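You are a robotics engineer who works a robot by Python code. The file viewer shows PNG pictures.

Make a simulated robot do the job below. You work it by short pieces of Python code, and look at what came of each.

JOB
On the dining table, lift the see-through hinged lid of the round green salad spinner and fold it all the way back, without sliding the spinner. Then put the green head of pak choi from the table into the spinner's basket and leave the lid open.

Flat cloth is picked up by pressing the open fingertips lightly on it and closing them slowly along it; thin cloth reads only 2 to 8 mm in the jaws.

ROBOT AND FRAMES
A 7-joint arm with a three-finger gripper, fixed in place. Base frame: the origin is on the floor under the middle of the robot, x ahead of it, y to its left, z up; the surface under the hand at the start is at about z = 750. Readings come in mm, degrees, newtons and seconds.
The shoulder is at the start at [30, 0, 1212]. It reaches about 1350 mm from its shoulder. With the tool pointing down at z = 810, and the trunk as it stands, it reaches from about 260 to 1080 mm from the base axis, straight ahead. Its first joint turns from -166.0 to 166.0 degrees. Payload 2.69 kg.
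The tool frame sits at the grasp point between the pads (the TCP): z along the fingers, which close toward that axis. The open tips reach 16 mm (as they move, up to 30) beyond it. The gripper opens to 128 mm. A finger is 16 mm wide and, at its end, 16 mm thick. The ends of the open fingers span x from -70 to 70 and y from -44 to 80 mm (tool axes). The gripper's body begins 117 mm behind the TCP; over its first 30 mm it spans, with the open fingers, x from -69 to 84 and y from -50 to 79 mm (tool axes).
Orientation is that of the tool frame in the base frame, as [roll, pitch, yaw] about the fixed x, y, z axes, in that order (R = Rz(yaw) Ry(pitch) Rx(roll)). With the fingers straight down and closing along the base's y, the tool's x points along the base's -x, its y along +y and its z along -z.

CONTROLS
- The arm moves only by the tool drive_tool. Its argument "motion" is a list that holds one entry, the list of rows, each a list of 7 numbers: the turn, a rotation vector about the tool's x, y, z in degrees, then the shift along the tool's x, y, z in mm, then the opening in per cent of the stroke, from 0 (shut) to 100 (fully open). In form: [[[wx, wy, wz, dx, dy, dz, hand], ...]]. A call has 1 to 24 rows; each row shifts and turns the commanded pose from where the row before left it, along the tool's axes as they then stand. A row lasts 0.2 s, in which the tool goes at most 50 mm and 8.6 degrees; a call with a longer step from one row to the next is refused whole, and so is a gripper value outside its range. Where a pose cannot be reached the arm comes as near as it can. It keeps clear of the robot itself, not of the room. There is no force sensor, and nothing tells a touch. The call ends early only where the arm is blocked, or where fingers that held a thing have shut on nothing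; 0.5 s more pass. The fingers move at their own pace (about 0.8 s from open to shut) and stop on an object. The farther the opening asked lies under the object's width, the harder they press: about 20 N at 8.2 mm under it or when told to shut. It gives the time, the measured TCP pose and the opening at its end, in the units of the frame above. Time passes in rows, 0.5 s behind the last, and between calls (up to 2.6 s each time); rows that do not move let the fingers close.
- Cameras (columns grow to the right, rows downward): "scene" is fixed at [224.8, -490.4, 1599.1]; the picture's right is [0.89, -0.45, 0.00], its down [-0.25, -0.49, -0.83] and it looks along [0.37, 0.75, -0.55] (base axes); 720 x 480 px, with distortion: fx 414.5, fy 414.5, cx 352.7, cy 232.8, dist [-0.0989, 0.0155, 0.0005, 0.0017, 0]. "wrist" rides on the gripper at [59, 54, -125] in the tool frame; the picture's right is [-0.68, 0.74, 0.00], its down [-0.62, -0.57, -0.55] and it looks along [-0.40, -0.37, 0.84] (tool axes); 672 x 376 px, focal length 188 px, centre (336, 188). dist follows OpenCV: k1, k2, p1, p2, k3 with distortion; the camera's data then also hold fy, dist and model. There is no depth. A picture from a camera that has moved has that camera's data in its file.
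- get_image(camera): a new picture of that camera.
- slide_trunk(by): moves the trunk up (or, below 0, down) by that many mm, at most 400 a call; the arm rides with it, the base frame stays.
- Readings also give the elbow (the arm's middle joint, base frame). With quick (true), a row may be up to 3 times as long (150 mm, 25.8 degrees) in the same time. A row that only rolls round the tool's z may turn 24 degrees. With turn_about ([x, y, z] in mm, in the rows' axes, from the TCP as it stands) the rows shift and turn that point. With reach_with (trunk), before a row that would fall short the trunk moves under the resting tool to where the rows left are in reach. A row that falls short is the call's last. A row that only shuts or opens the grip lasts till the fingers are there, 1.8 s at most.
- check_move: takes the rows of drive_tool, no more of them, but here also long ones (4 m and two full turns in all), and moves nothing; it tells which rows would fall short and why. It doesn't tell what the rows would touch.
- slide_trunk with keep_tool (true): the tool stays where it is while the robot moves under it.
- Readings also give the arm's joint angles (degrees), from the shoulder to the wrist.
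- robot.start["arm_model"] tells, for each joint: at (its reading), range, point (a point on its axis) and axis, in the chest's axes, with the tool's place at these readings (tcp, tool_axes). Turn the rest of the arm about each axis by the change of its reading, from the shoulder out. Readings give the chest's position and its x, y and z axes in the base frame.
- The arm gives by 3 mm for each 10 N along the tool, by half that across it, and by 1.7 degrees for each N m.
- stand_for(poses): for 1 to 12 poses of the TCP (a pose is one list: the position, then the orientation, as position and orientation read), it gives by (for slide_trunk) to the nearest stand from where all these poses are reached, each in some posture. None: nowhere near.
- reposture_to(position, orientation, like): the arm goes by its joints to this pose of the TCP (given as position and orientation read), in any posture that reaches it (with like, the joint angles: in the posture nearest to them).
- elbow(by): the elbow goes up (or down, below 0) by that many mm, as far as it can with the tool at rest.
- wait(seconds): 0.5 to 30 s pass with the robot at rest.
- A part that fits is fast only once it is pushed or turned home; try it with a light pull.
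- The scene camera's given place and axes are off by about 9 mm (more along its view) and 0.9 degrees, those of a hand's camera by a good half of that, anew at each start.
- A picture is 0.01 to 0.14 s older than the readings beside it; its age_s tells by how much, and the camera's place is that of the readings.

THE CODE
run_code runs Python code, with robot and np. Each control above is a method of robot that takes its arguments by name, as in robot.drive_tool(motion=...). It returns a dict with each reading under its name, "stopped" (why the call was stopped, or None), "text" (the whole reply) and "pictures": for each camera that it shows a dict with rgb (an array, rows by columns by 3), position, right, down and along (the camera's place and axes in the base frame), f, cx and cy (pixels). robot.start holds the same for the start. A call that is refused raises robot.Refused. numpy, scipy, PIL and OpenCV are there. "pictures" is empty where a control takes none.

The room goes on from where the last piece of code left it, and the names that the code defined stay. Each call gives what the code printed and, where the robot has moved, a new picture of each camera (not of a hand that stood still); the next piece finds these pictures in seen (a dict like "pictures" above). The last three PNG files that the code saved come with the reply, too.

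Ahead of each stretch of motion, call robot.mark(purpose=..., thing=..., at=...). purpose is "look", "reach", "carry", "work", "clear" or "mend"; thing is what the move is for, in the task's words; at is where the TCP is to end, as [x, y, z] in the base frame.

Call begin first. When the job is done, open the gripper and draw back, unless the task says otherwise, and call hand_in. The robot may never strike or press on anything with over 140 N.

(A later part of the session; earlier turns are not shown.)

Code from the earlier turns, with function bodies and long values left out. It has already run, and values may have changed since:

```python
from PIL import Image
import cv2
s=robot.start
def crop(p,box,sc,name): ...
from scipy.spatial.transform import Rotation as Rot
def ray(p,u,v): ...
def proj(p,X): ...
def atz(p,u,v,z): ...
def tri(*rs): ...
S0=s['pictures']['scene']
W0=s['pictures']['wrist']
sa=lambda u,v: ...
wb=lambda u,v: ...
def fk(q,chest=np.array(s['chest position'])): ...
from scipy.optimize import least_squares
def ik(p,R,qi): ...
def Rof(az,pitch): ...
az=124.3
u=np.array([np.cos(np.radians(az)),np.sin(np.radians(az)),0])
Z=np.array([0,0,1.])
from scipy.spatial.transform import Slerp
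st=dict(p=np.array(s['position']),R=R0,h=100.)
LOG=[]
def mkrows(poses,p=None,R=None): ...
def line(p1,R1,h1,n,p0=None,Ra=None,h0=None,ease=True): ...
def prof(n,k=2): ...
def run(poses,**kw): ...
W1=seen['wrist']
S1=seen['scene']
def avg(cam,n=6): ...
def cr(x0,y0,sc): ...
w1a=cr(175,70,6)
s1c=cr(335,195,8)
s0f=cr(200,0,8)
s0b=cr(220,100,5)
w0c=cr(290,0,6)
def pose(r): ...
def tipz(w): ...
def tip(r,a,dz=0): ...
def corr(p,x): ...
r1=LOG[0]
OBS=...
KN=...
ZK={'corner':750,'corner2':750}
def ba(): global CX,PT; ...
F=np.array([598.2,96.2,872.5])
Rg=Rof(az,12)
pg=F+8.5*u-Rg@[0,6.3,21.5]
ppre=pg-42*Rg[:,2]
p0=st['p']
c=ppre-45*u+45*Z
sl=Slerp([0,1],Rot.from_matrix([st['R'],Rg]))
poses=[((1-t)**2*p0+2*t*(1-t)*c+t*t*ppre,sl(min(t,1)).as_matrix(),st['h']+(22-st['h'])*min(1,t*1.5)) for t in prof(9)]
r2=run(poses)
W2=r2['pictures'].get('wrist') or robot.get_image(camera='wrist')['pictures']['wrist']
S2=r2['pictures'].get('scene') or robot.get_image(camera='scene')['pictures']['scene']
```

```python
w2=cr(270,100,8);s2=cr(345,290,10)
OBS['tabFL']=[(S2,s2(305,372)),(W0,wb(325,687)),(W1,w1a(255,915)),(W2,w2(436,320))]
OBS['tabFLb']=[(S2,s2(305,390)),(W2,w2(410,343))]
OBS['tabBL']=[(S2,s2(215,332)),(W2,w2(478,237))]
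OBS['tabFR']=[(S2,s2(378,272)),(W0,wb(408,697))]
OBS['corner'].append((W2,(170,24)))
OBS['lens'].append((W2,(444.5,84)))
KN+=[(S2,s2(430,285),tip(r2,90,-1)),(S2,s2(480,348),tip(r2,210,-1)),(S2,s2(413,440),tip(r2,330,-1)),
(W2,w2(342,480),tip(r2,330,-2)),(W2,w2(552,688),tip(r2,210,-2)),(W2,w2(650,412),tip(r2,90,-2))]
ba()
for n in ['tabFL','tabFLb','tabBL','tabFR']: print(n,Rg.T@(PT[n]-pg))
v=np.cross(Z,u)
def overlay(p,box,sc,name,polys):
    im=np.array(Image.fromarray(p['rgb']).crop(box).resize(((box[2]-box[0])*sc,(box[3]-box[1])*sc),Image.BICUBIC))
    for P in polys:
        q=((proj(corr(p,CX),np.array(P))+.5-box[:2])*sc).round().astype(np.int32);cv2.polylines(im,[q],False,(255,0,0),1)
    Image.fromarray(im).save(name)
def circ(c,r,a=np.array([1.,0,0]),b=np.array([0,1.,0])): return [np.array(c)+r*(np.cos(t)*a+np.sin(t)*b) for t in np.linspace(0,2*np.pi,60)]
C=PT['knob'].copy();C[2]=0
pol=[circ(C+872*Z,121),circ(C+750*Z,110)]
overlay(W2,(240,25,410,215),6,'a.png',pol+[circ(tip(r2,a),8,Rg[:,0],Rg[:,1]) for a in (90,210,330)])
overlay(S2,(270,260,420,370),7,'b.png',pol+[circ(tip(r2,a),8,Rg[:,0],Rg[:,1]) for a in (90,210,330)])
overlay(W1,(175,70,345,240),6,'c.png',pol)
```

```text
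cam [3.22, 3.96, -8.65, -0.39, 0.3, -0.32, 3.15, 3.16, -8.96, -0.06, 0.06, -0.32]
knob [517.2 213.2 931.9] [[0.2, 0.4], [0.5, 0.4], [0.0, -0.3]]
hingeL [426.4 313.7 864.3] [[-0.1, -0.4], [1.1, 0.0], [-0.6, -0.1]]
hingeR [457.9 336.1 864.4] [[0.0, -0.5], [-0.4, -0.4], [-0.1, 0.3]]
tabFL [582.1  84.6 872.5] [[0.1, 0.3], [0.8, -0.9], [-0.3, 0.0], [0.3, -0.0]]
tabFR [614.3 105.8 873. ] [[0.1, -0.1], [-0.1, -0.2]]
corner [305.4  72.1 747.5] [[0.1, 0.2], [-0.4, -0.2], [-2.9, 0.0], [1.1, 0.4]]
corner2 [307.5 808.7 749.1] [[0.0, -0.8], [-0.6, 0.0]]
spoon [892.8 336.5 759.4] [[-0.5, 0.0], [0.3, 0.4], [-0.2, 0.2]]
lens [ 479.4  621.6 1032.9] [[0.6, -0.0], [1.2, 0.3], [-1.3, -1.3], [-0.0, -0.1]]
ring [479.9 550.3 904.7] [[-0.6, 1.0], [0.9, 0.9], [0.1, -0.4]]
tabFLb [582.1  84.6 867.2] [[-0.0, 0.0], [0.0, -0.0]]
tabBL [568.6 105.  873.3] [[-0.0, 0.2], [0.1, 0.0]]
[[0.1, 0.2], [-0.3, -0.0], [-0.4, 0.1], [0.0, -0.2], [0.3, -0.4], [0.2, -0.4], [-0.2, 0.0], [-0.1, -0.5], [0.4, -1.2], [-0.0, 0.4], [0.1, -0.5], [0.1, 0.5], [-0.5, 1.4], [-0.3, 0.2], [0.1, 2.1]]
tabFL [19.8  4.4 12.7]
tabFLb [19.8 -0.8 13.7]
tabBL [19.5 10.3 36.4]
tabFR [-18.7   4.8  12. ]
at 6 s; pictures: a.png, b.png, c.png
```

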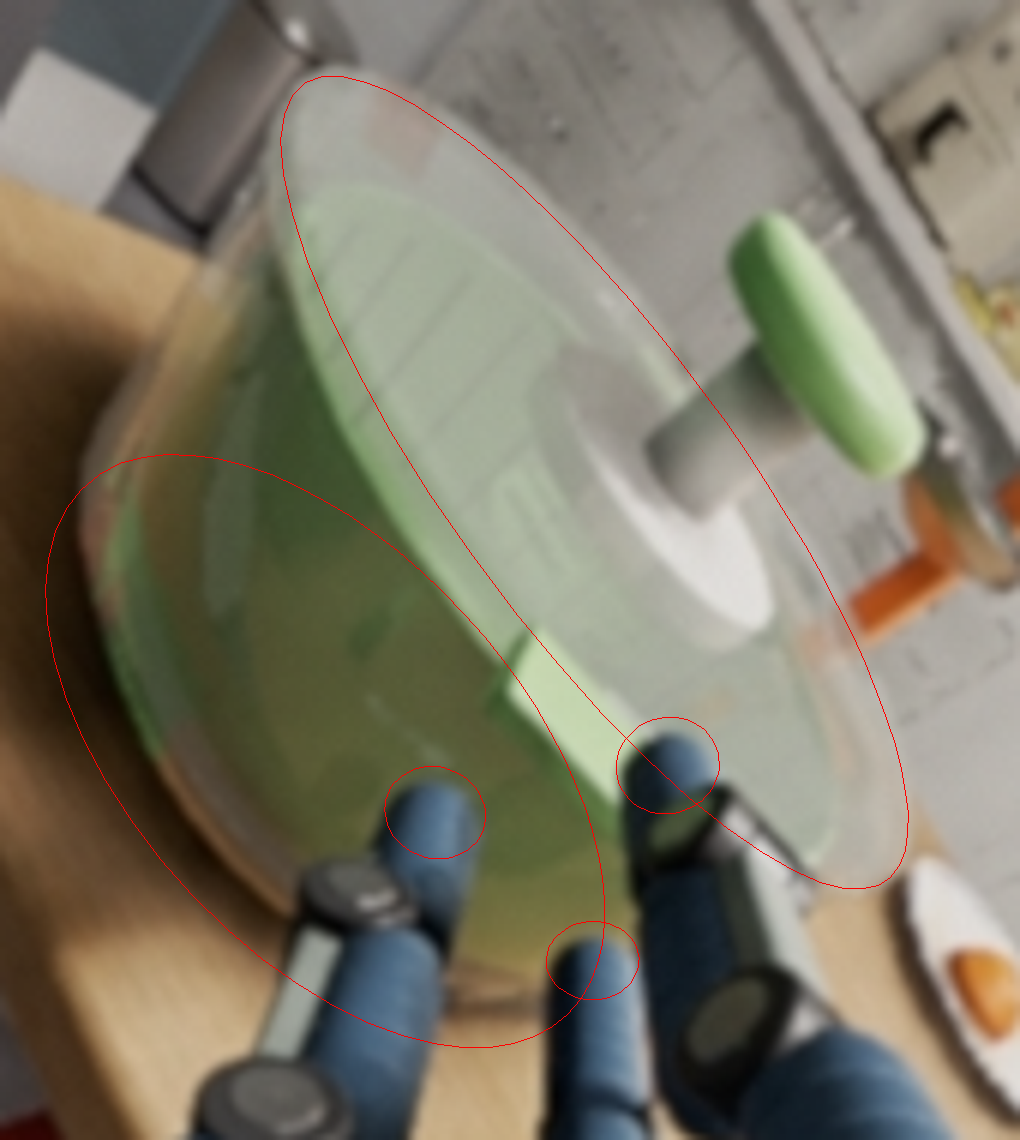

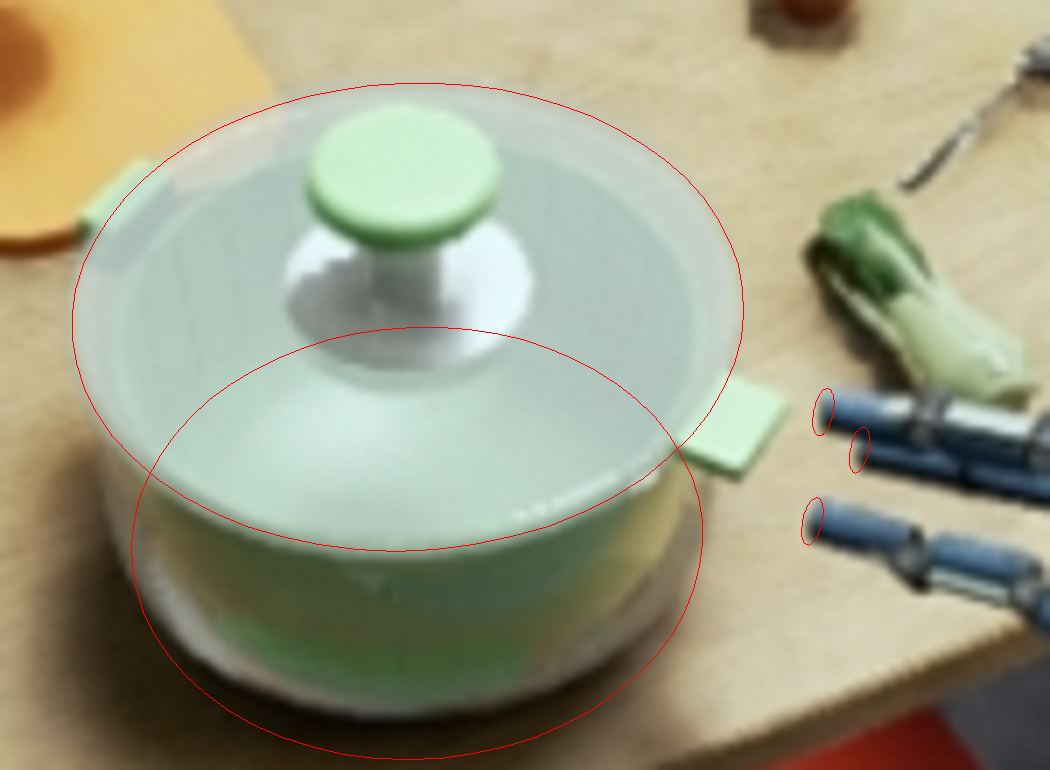

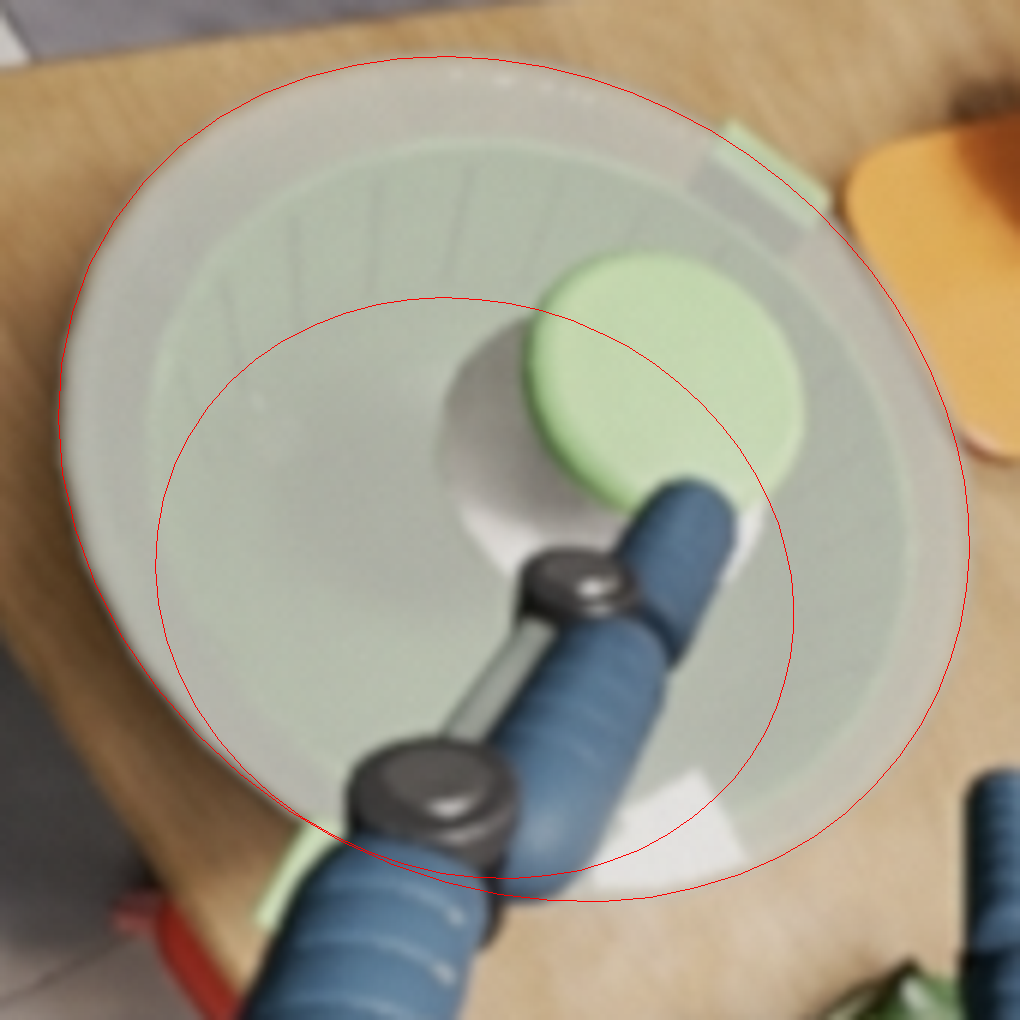

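```python
F=(PT['tabFL']+PT['tabFR'])/2;F[2]=870
M=F+9*u;H=C+126*u+867*Z;H=H+v*((M-H)@v)
def arc(th,rel,ym=2,zm=19.5,H_=None):
    H_=H if H_ is None else H_
    Q=Rot.from_rotvec(v*np.radians(th)).as_matrix();R=Rof(az,th+rel)
    return H_+Q@(M-H_)-R@[0,ym,zm],R,22.
pg,Rg,_=arc(0,12,ym=5.7)
poses=line(pg,Rg,22,4)+[arc(45*t,12-7*t,ym=5.7-4.7*t) for t in prof(12,3)]
print(pg,poses[-1][0])
print(robot.check_move(motion=[mkrows(poses)])['text'])
robot.mark(purpose='work',thing='hinged lid of the salad spinner',at=[float(x) for x in poses[-1][0]])
r3=run(poses)
def pics(r): return [r['pictures'].get(c) or robot.get_image(camera=c)['pictures'][c] for c in ('scene','wrist')]
S3,W3=pics(r3)
def lidpol(th,H_=None):
    H_=H if H_ is None else H_
    Q=Rot.from_rotvec(v*np.radians(th)).as_matrix()
    L=[circ(C+872*Z,121),circ(C+930*Z,30),[PT['tabBL'],PT['tabFL'],PT['tabFR'],PT['tabFR']+24*u]]
    return [(np.array(P)-H_)@Q.T+H_ for P in L]+[circ(C+864*Z,120),[PT['hingeL'],PT['hingeR']]]
overlay(W3,(220,25,410,215),6,'a.png',lidpol(45));overlay(S3,(260,200,420,370),6,'b.png',lidpol(45))
```

```text
[604.6  85.9 868.5] [ 556.5  156.3 1067.3]
every row is in reach
time_s: 9.1
position: [555.0, 154.0, 1066.4]
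orientation: [139.7, 0.3, -146.0]
width: 28.0
joint angles: [-0.5, 7.6, 38.2, 94.4, 35.4, 68.8, -55.4]
elbow: [295.4, 2.0, 1645.3]
joints allow a turn about the tool's z of: [230.0, -120.0]
trunk travel left (down, up): [-159.0, 191.0]
chest position: [-0.5, -0.7, 1211.1]
chest axes: [[1.0, 0.0, 0.0002], [0.0, 1.0, 0.0], [-0.0002, 0.0, 1.0]]
err [-1.5 -2.3 -0.9] [-0.3 -0.4  0. ]
at 9 s; pictures: scene, wrist, a.png, b.png
```

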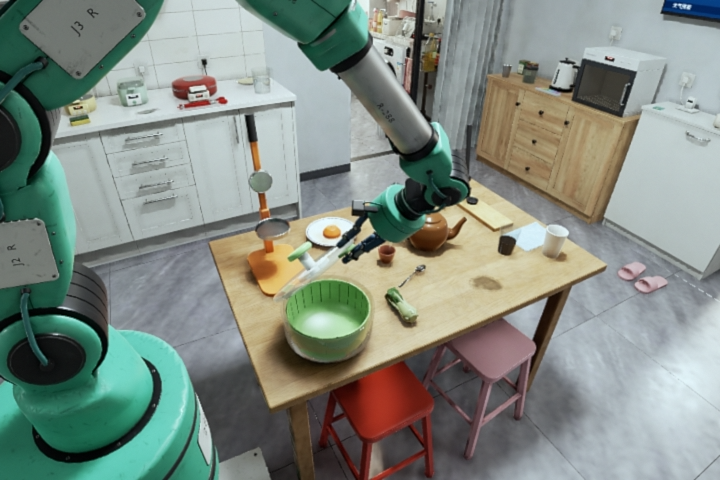

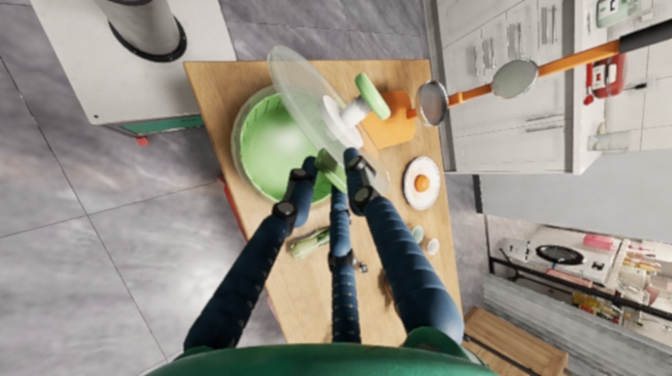

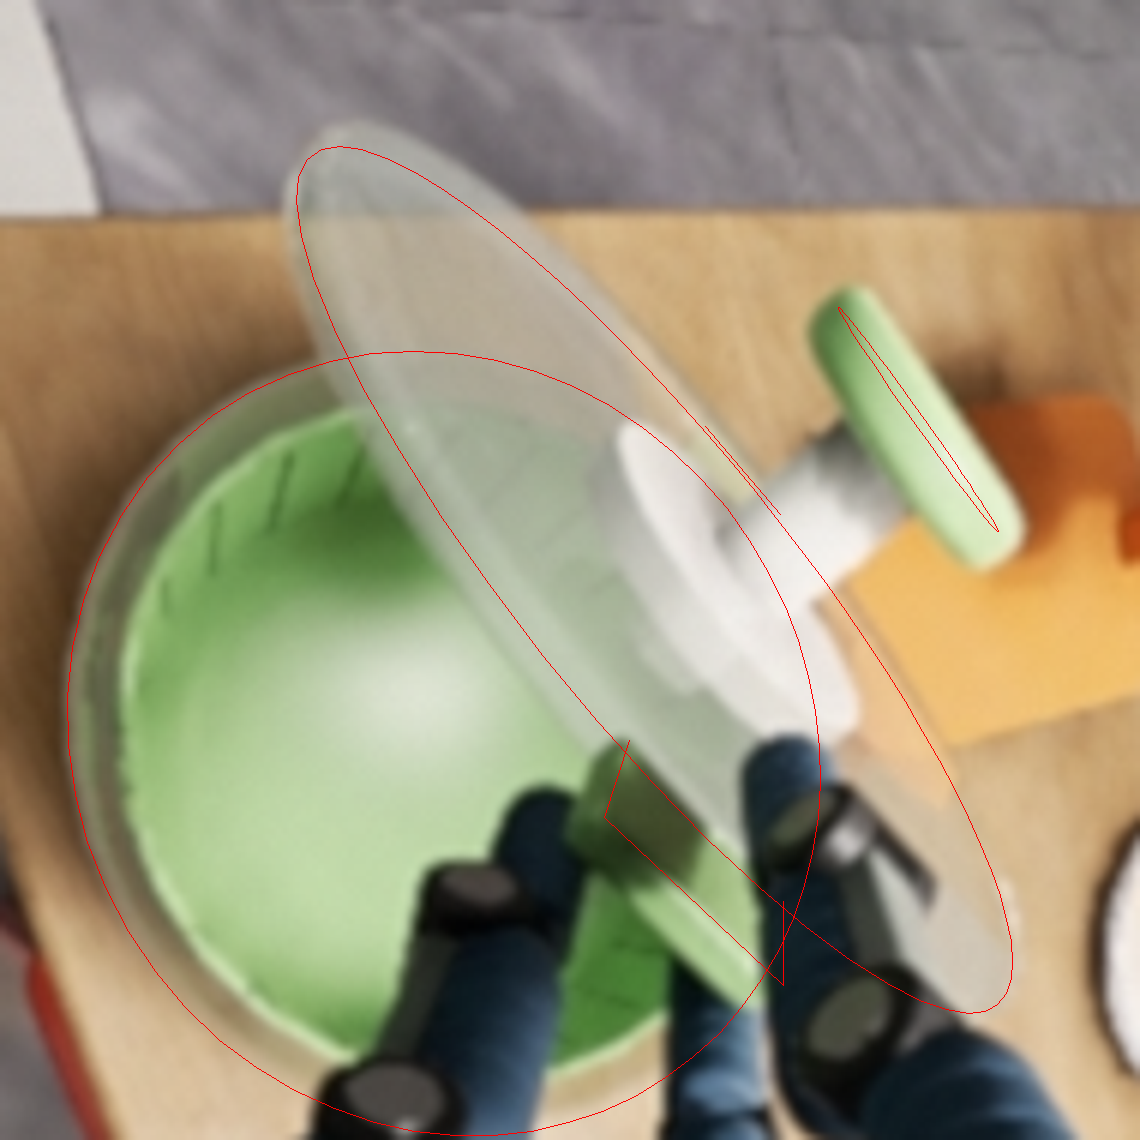

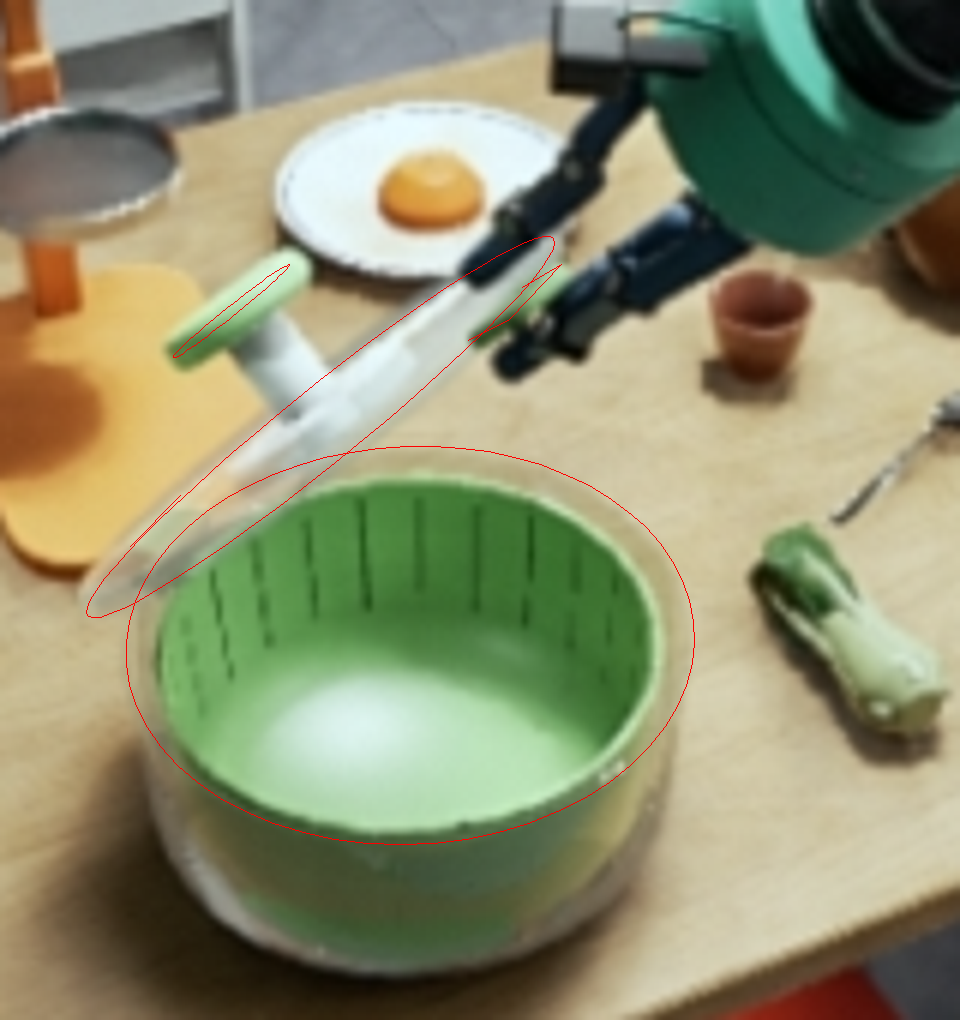

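```python
def onplane(p,uv,X0):
    o,d=ray(corr(p,CX),*uv);return o+d*((X0-o)@v)/(d@v)
w3=cr(220,25,6);s3=cr(260,200,6)
p3,R3=pose(r3)
def polar(X,H_=None):
    d=X-(H if H_ is None else H_);return round(np.hypot(d@u,d[2]),1),round(np.degrees(np.arctan2(d[2],-d@u)),1)
for n,uv in [('tabFL',(597,838)),('tabBL',(627,738))]:
    X=onplane(W3,w3(*uv),PT[n]);print(n,R3.T@(X-p3),polar(X),polar(PT[n]))
K3=tri(ray(corr(W3,CX),*w3(916,428)),ray(corr(S3,CX),*s3(240,310)));print(K3,polar(K3[0]),(K3[0]-C)@v)
K2=tri(ray(corr(W2,CX),*cr(240,25,6)(826,345)),ray(corr(S2,CX),*cr(270,260,7)(402,177)));print(K2,polar(K2[0]),(K2[0]-C)@v)
crop(W3,(295,135,375,205),12,'a.png')
```

```text
tabFL [16.8  3.3  4.8] (np.float64(274.6), np.float64(46.1)) (np.float64(268.9), np.float64(1.2))
tabBL [16.6  6.4 36.7] (np.float64(242.6), np.float64(46.3)) (np.float64(244.4), np.float64(1.5))
(array([ 473.6,  275.6, 1003.8]), [np.float64(0.3), np.float64(0.3)]) (np.float64(145.6), np.float64(70.0)) 0.8429425139642982
(array([516.3, 213.8, 927.1]), [np.float64(1.0), np.float64(1.0)]) (np.float64(138.7), np.float64(25.7)) 0.39445516333715575
at 9 s; pictures: a.png
```

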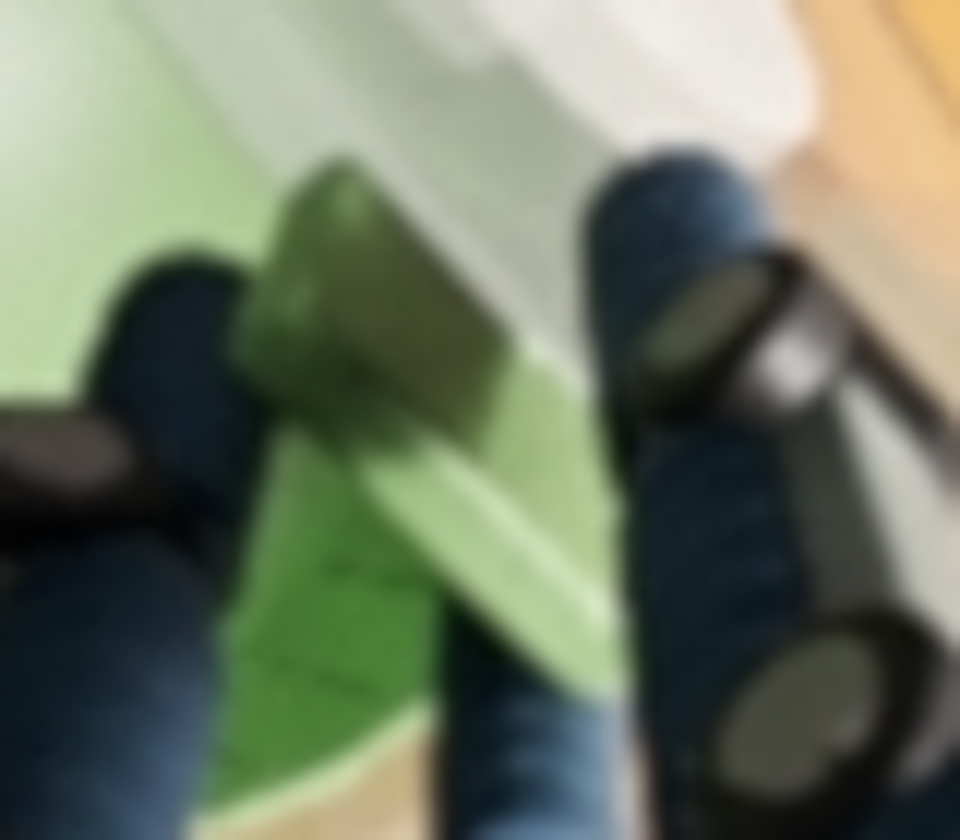

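```python
w2a=cr(240,25,6);s2a=cr(270,260,7)
SIL=[ # picture, view index (0 = shut), part, points
(W1,0,'lid',[w1a(*p) for p in [(60,420),(105,230),(250,95),(450,53),(620,85),(905,320),(970,540),(890,770),(640,897),(200,735),(100,590)]]),
(W1,0,'knob',[w1a(*p) for p in [(527,360),(640,252),(750,295),(803,410),(575,480)]]),
(W2,0,'lid',[w2a(*p) for p in [(330,72),(268,150),(285,270),(450,125),(600,265),(908,810),(860,890),(870,660)]]),
(W2,0,'knob',[w2a(*p) for p in [(770,211),(728,265),(790,385),(878,478),(926,435),(860,305)]]),
(S2,0,'lid',[s2a(*p) for p in [(70,320),(420,80),(745,310),(400,560),(640,140),(190,150)]]),
(S2,0,'knob',[s2a(*p) for p in [(305,178),(402,103),(501,175),(402,251)]]),
(W3,1,'lid',[w3(*p) for p in [(355,120),(280,205),(318,350),(450,160),(530,215),(460,600),(560,720),(1016,930),(975,1013)]]),
(W3,1,'knob',[w3(*p) for p in [(852,285),(807,335),(880,475),(978,571),(1025,525),(950,395)]]),
(S3,1,'lid',[s3(*p) for p in [(80,600),(150,510),(370,322)]]),
(S3,1,'knob',[s3(*p) for p in [(167,352),(185,371),(295,249),(313,272),(230,283)]]),
]
def model(part,g):
    c=np.array([g[0],g[1],0])
    if part=='lid': return np.array(circ(c+g[3]*Z,g[2])+circ(c+g[4]*Z,g[2]))
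    return np.array(circ(c+g[6]*Z,g[5]-3)+circ(c+(g[6]+3)*Z,g[5])+circ(c+(g[7]-3)*Z,g[5])+circ(c+g[7]*Z,g[5]-3))
from scipy.spatial import ConvexHull
def fitlid(th0):
    def f(x):
        g=x[:8];Hh=H+x[8]*u+x[9]*Z;ths=np.r_[0,x[10:]];res=[x[8:10]/6]
        for p,k,part,pts in SIL:
            Q=Rot.from_rotvec(v*np.radians(ths[k])).as_matrix()
            E=ConvexHull(proj(corr(p,CX),(model(part,g)-Hh)@Q.T+Hh)).equations
            res.append((np.array(pts)@E[:,:2].T+E[:,2]).max(1)/.6)
        return np.concatenate(res)
    o=least_squares(f,np.r_[517,213,121,865,873,31,920,932,0,0,th0],loss='soft_l1',diff_step=None)
    print(o.x,'sd',np.sqrt(np.diag(np.linalg.inv(o.jac.T@o.jac))),'rms',np.sqrt(np.mean(o.fun**2)));return o.x
xl=fitlid([45])
```

```text
[517.  213.6 121.1 867.8 873.2  32.8 918.1 934.7   9.2  -1.6  43.2] sd [0.3 0.5 0.4 1.1 0.7 0.5 0.7 0.6 1.8 2.  0.6] rms 0.9960541093294355
at 9 s; pictures: none, as the robot has not moved
```

```python
H=H+7*u
st['p'],st['R']=pose(r3)
ths=43.8
poses=[arc(ths+(95-ths)*t,6-9*t,ym=1,zm=19) for t in prof(13,3)]
print(np.array(mkrows(poses))[:3],poses[-1][0])
print(robot.check_move(motion=[mkrows(poses)])['text'])
robot.mark(purpose='work',thing='hinged lid of the salad spinner',at=[float(x) for x in poses[-1][0]])
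r4=run(poses);S4,W4=pics(r4)
overlay(W4,(220,25,410,215),6,'a.png',lidpol(95));overlay(S4,(230,180,400,370),6,'b.png',lidpol(95))
```

```text
[[ 1.2  0.4 -0.  -2.6  6.8 -2.  22. ]
 [ 2.1  0.  -0.  -0.  12.6 -0.8 22. ]
 [ 3.2 -0.  -0.   0.  18.9 -0.9 22. ]] [ 428.   344.7 1151.8]
every row is in reach
time_s: 12.2
position: [428.1, 346.9, 1152.7]
orientation: [-177.6, 0.0, -145.6]
width: 27.7
joint angles: [-42.3, -9.2, 32.6, 105.7, -3.1, 51.2, 9.9]
elbow: [112.6, 71.5, 1721.9]
joints allow a turn about the tool's z of: [160.0, -180.0]
trunk travel left (down, up): [-159.0, 191.0]
chest position: [-0.4, -0.6, 1211.1]
chest axes: [[1.0, 0.0, 0.0], [0.0, 1.0, -0.0002], [0.0, 0.0002, 1.0]]
err [0.1 2.2 0.9] [ 0.4 -0.  -0.1]
at 12 s; pictures: scene, wrist, a.png, b.png
```

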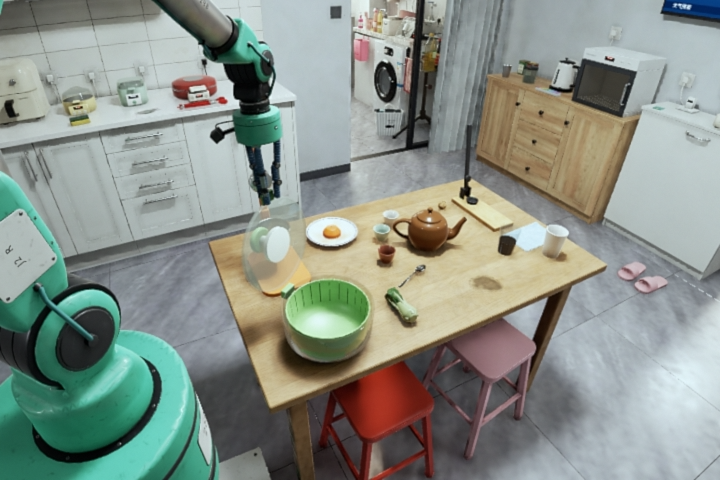

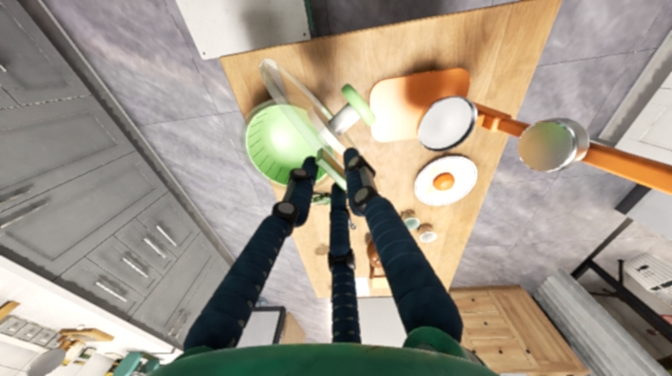

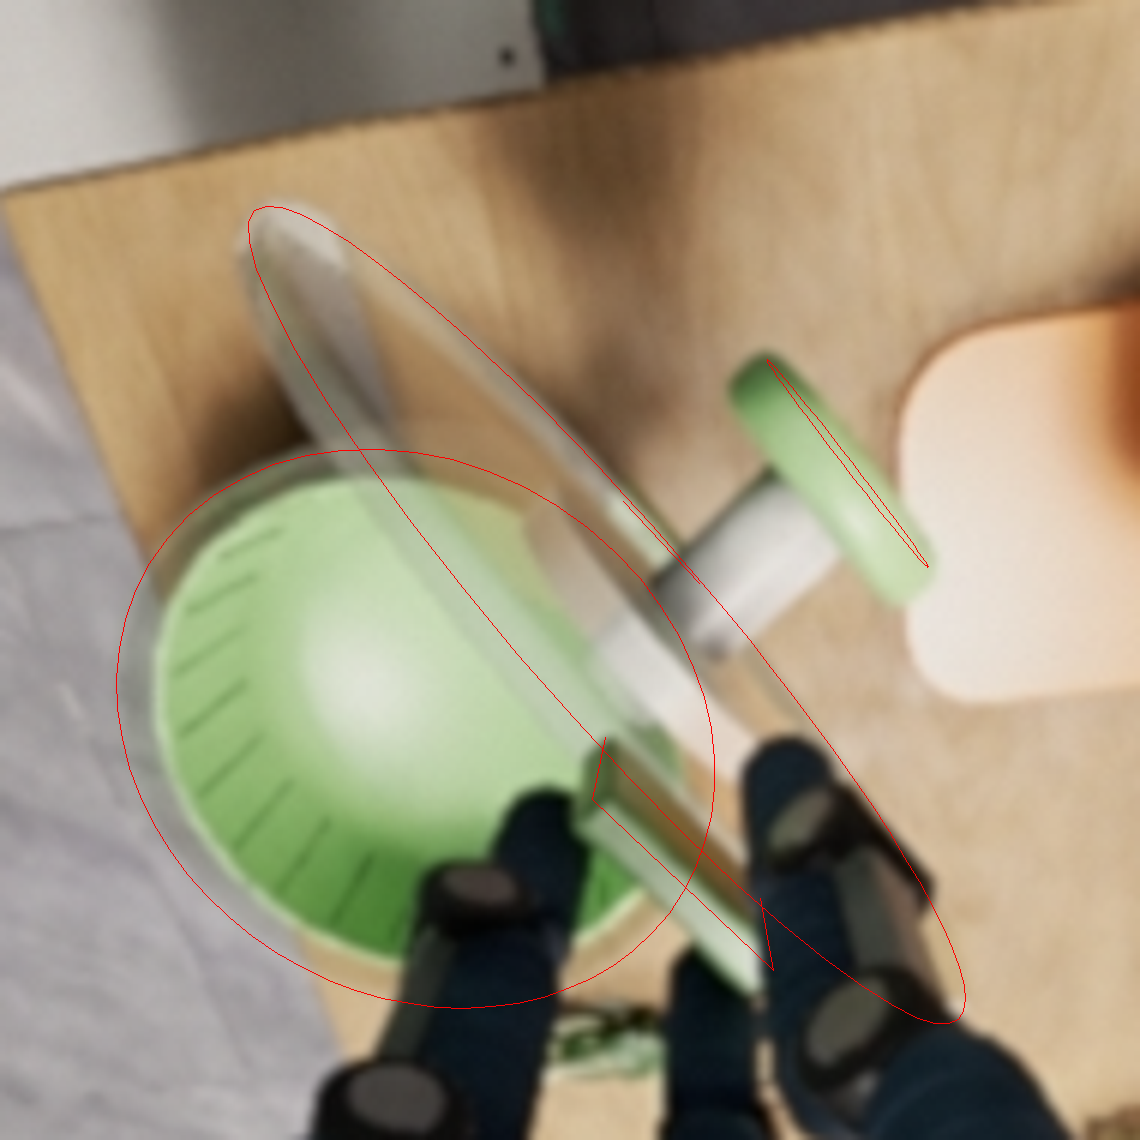

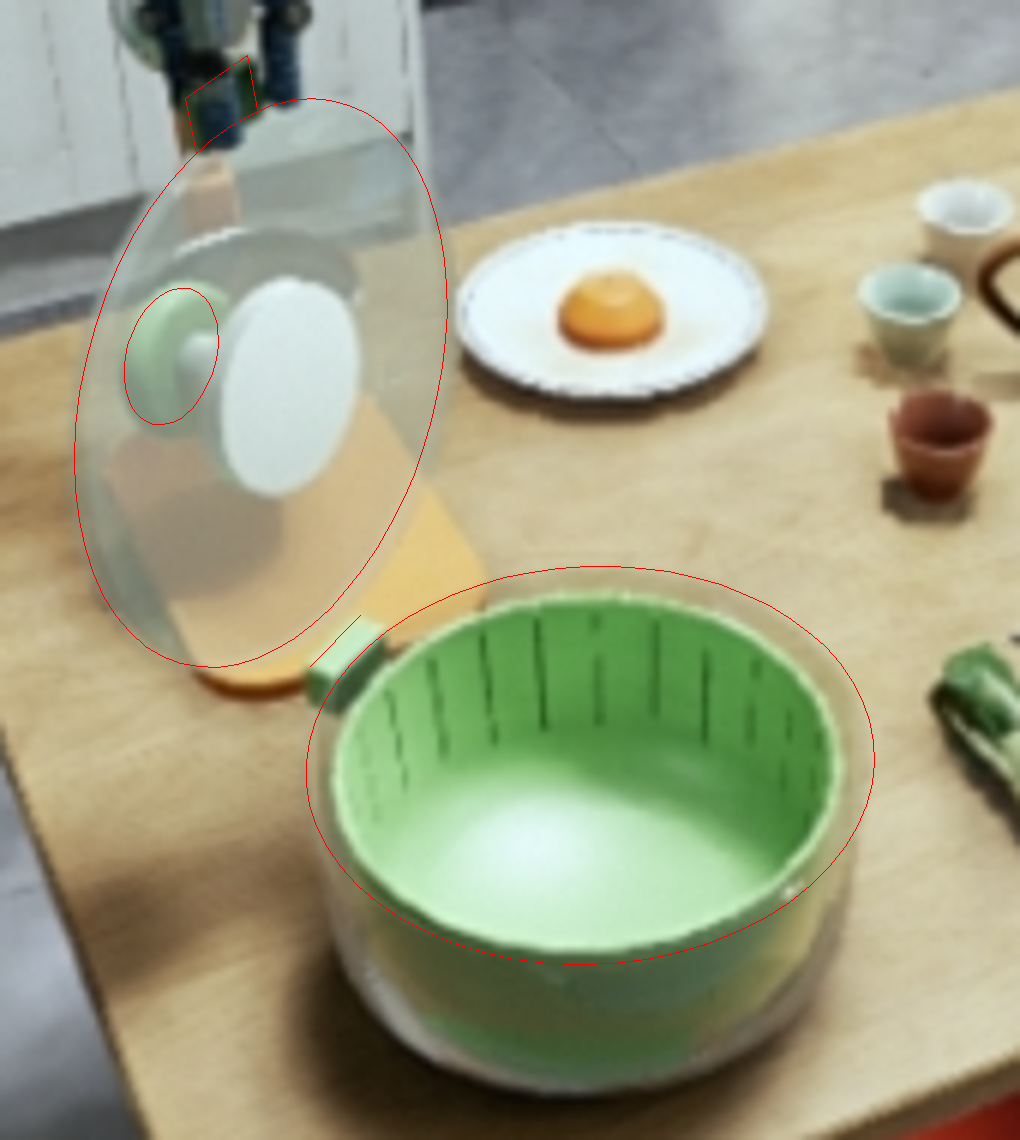

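```python
def shift(A,B,box):
    g=lambda p:(lambda a:(a[...,1]-a[...,0]).astype(np.float32))(p['rgb'][box[1]:box[3],box[0]:box[2]].astype(float))
    w=np.eye(2,3,dtype=np.float32)
    cc,w=cv2.findTransformECC(g(A),g(B),w,cv2.MOTION_TRANSLATION,(3,100,1e-6),None,3);return np.round(w[:,2],2).tolist(),round(cc,3)
BB=(305,292,380,352)
print('bowl 45->95',shift(S3,S4,BB))
sh=shift(S3,S4,BB)[0]
def step(a,b,n):
    st['p'],st['R']=pose(LOG[-1])
    poses=[arc(a+(b-a)*t,-3,ym=1,zm=19) for t in prof(n,1)]
    robot.mark(purpose='work',thing='hinged lid of the salad spinner',at=[float(x) for x in poses[-1][0]])
    r=run(poses);S,W=pics(r);print('bowl',shift(S3,S,BB))
    overlay(W,(220,25,410,215),6,'a.png',lidpol(b));overlay(S,(215,180,385,370),6,'b.png',lidpol(b));return r,S,W
if np.hypot(*sh)<.4: r5,S5,W5=step(95.4,100.5,3)
```

```text
bowl 45->95 ([-0.09000000357627869, -0.7400000095367432], 0.991)
at 12 s; pictures: none, as the robot has not moved
```

```python
S4a=avg('scene',6)
box=(272,270,384,370)
ims=[np.array(Image.fromarray(p['rgb']).crop(box).resize((112*6,600),Image.BICUBIC)) for p in (S2,S3,S4a)]
d=np.clip(128+3*(ims[2].astype(int)-ims[1]),0,255).astype(np.uint8)
Image.fromarray(np.vstack([np.hstack([ims[0],ims[1]]),np.hstack([d,ims[2]])])).save('a.png')
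def shg(A,B,box):
    g=lambda p:cv2.cvtColor(p['rgb'],cv2.COLOR_RGB2GRAY).astype(np.float32)
    hp=lambda a:(cv2.GaussianBlur(a,(0,0),.7)-cv2.GaussianBlur(a,(0,0),2.5))[box[1]:box[3],box[0]:box[2]]
    w=np.eye(2,3,dtype=np.float32)
    cc,w=cv2.findTransformECC(hp(g(A)),hp(g(B)),w,cv2.MOTION_TRANSLATION,(3,100,1e-6),None,1);return [round(float(x),2) for x in w[:,2]],round(cc,3)
for b in [(320,272,378,305),(340,305,380,345),(290,322,345,345),(295,347,355,368),(380,283,422,330),(255,380,330,415)]:
    print(b,shg(S3,S4a,b),shg(S4,S4a,b))
```

```text
(320, 272, 378, 305) ([-0.31, -0.08], 0.946) ([0.0, -0.0], 0.999)
(340, 305, 380, 345) ([-0.32, -0.13], 0.969) ([-0.01, -0.0], 0.999)
(290, 322, 345, 345) ([0.2, 0.11], 0.98) ([-0.02, -0.01], 1.0)
(295, 347, 355, 368) ([-0.15, -0.22], 0.993) ([0.01, 0.01], 0.999)
(380, 283, 422, 330) ([0.0, -0.0], 1.0) ([0.01, -0.0], 1.0)
(255, 380, 330, 415) ([-0.17, 0.05], 0.971) ([0.01, 0.01], 0.999)
at 12 s; pictures: a.png
```

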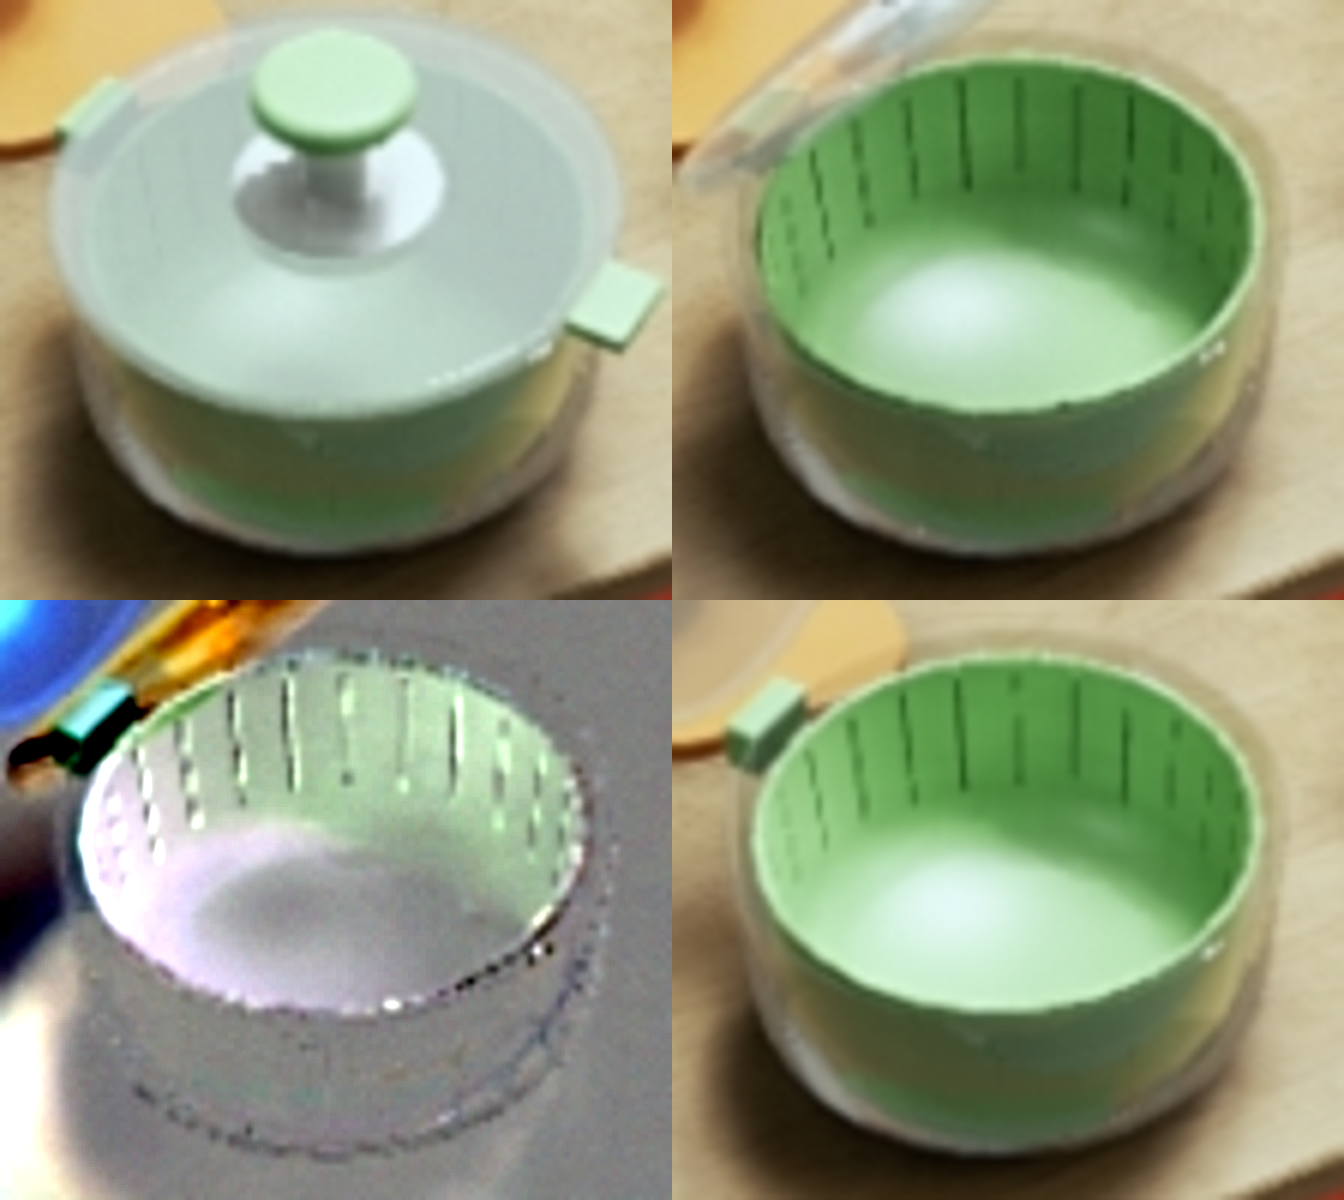

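```python
BX=[(320,272,378,305),(340,305,380,345),(295,347,355,368)]
def step(a,b,n,rel0=-3,rel1=-3):
    st['p'],st['R']=pose(LOG[-1])
    poses=[arc(a+(b-a)*t,rel0+(rel1-rel0)*t,ym=1,zm=19) for t in prof(n,1)]
    robot.mark(purpose='work',thing='hinged lid of the salad spinner',at=[float(x) for x in poses[-1][0]])
    r=run(poses);S,W=pics(r);print('bowl',[shg(S4a,S,b_) for b_ in BX])
    overlay(W,(220,25,410,215),6,'a.png',lidpol(b));overlay(S,(215,180,385,370),6,'b.png',lidpol(b));return r,S,W
r5,S5,W5=step(95.4,100,3)
```

```text
time_s: 13.3
position: [414.5, 364.7, 1148.5]
orientation: [-173.2, -0.2, -145.7]
width: 28.0
joint angles: [-47.0, -8.0, 32.8, 104.9, -8.3, 52.5, 17.9]
elbow: [108.8, 85.2, 1717.7]
joints allow a turn about the tool's z of: [150.0, -190.0]
trunk travel left (down, up): [-159.0, 191.0]
chest position: [-0.3, -1.0, 1211.1]
chest axes: [[1.0, 0.0, 0.0], [0.0, 1.0, 0.0002], [0.0, -0.0002, 1.0]]
err [ 0.4 -0.4 -0. ] [-0.2  0.2 -0. ]
bowl [([-0.22, -0.27], 0.933), ([-0.25, -0.58], 0.979), ([-0.24, -0.37], 0.976)]
at 13 s; pictures: scene, wrist, a.png, b.png
```

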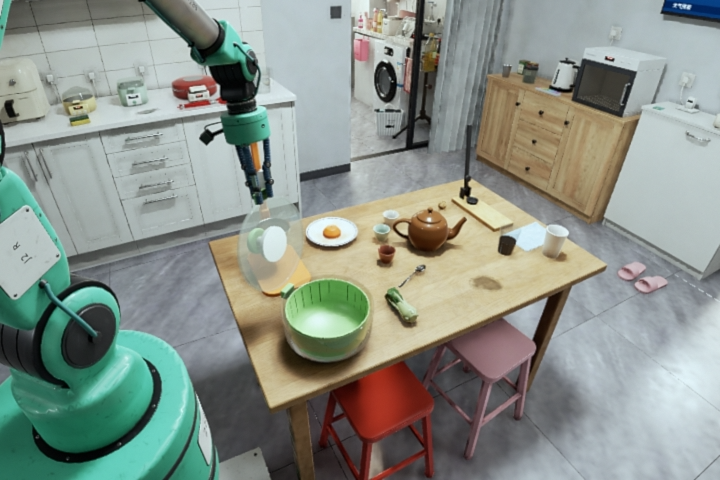

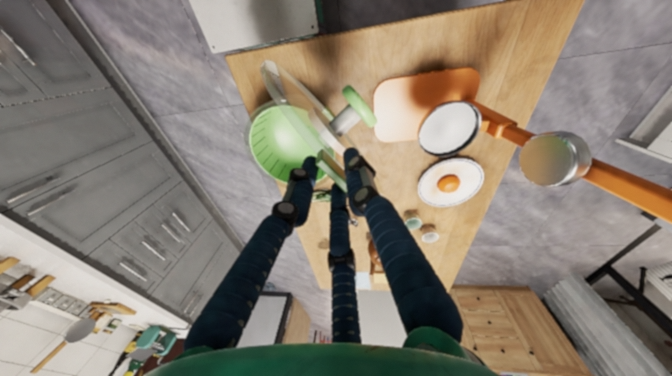

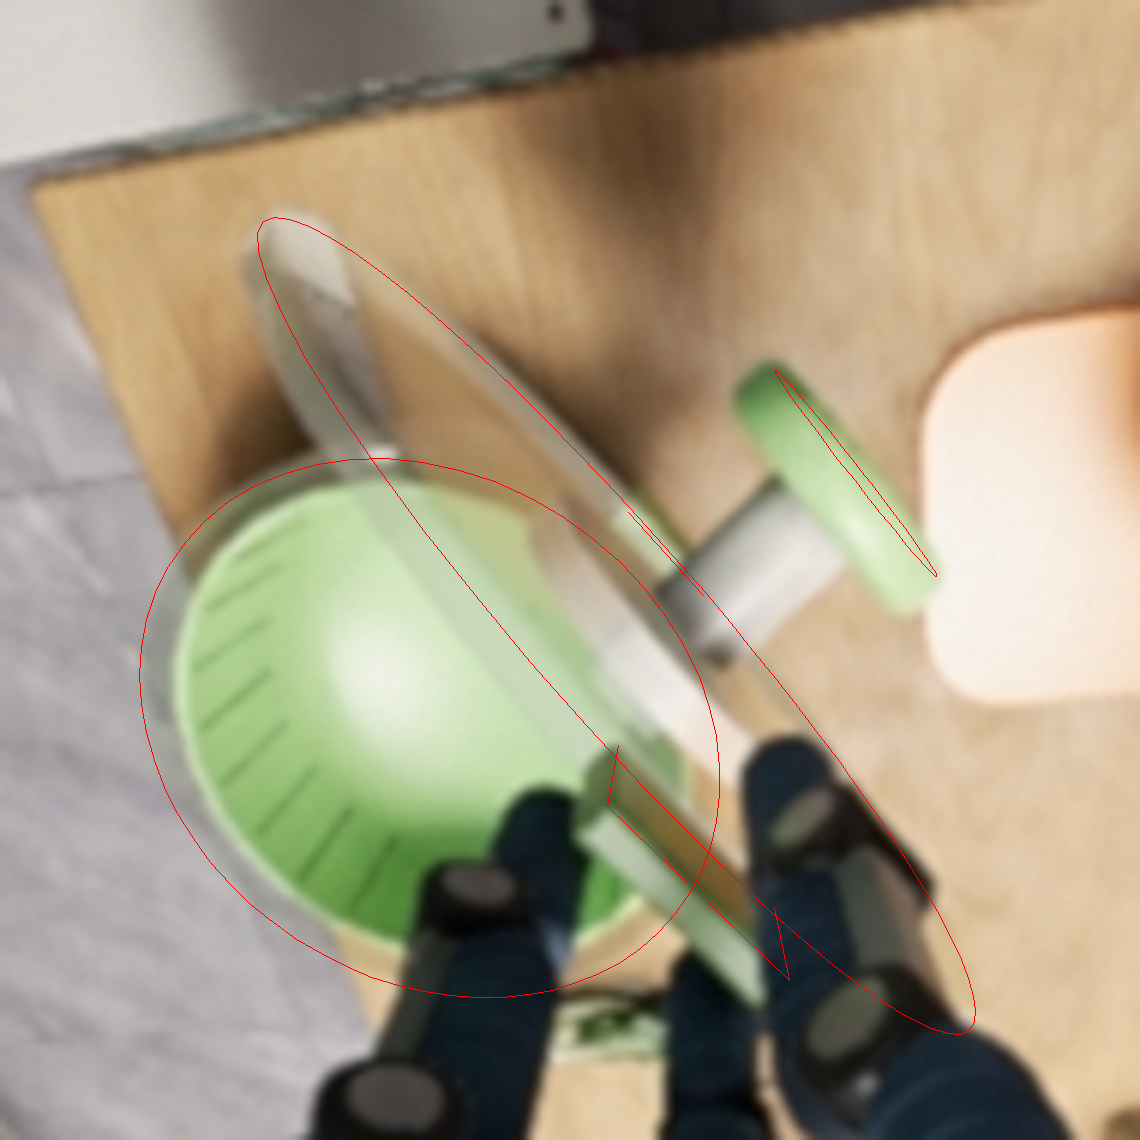

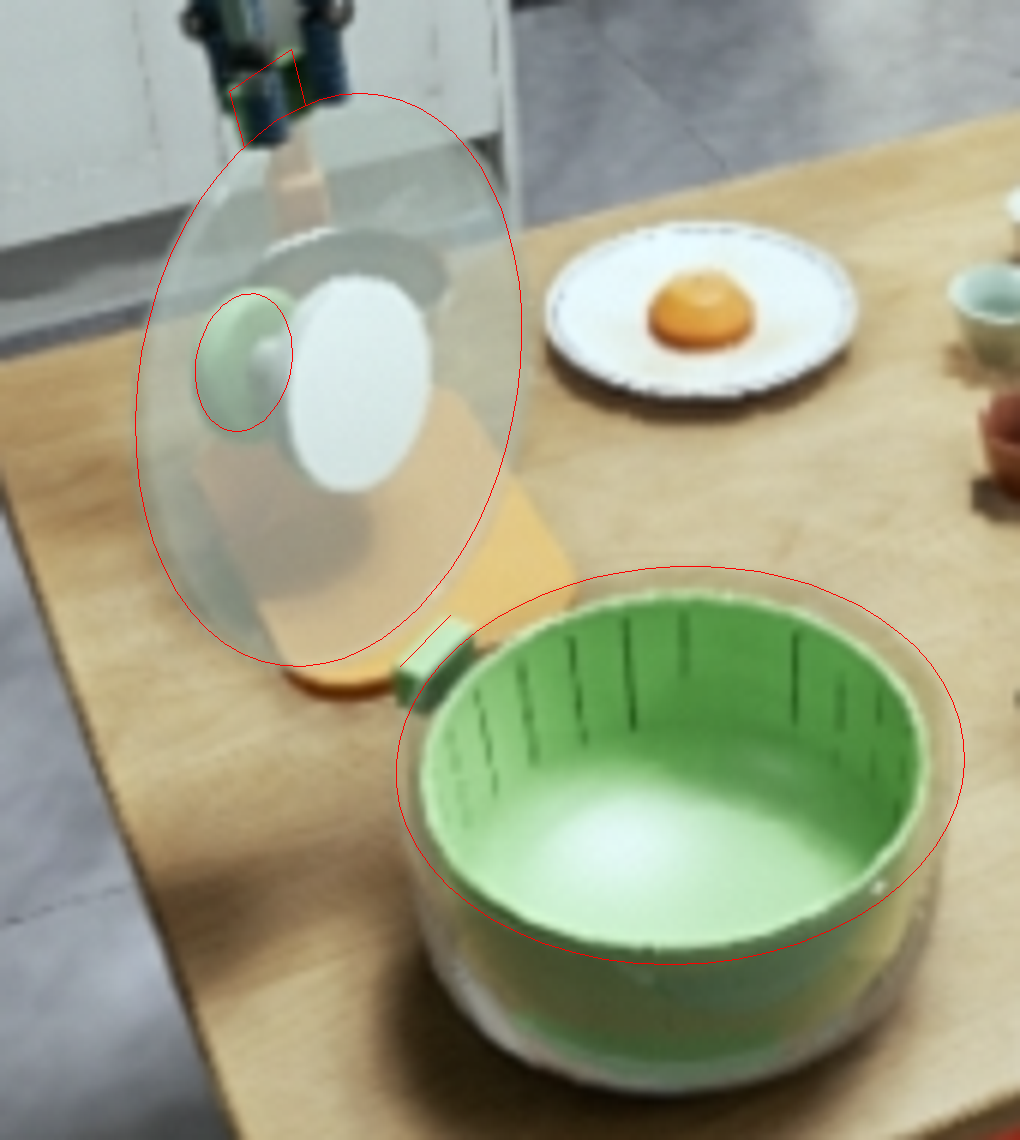

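```python
S5a=avg('scene',6)
BX2=BX+[(280,282,298,300),(290,322,345,345)]
print([shg(S4a,S5a,b_) for b_ in BX2]);print([shg(S5,S5a,b_) for b_ in BX2])
Sc=corr(S5a,CX)
pts=np.array([atz(Sc,350,286,855),atz(Sc,362,325,855),atz(Sc,325,361,760),atz(Sc,288,290,864),atz(Sc,315,337,855)])
piv=C+90*u+750*Z;Q=Rot.from_rotvec(v*np.radians(1)).as_matrix()
np.set_printoptions(precision=2)
print('tilt 1 deg',(proj(Sc,(pts-piv)@Q.T+piv)-proj(Sc,pts)).round(2).tolist());print('slide 1mm',(proj(Sc,pts+u)-proj(Sc,pts)).round(2).tolist())
np.set_printoptions(precision=1)
ims=[np.array(Image.fromarray(p['rgb']).crop(box).resize((112*6,600),Image.BICUBIC)) for p in (S3,S4a,S5a)]
d=np.clip(128+3*(ims[2].astype(int)-ims[1]),0,255).astype(np.uint8)
Image.fromarray(np.vstack([np.hstack([ims[0],ims[1]]),np.hstack([d,ims[2]])])).save('a.png')
```

```text
[([-0.23, -0.28], 0.935), ([-0.25, -0.59], 0.98), ([-0.23, -0.36], 0.977), ([-0.32, 0.03], 0.99), ([-0.71, -0.52], 0.989)]
[([0.02, -0.01], 0.999), ([0.01, 0.0], 0.999), ([0.0, 0.01], 1.0), ([-0.01, 0.0], 1.0), ([-0.0, -0.01], 1.0)]
tilt 1 deg [[-0.59, -0.71], [-0.65, -1.25], [-0.1, -0.62], [-0.59, -0.1], [-0.7, -0.88]]
slide 1mm [[-0.32, -0.12], [-0.36, -0.15], [-0.34, -0.16], [-0.31, -0.13], [-0.36, -0.16]]
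at 13 s; pictures: a.png
```

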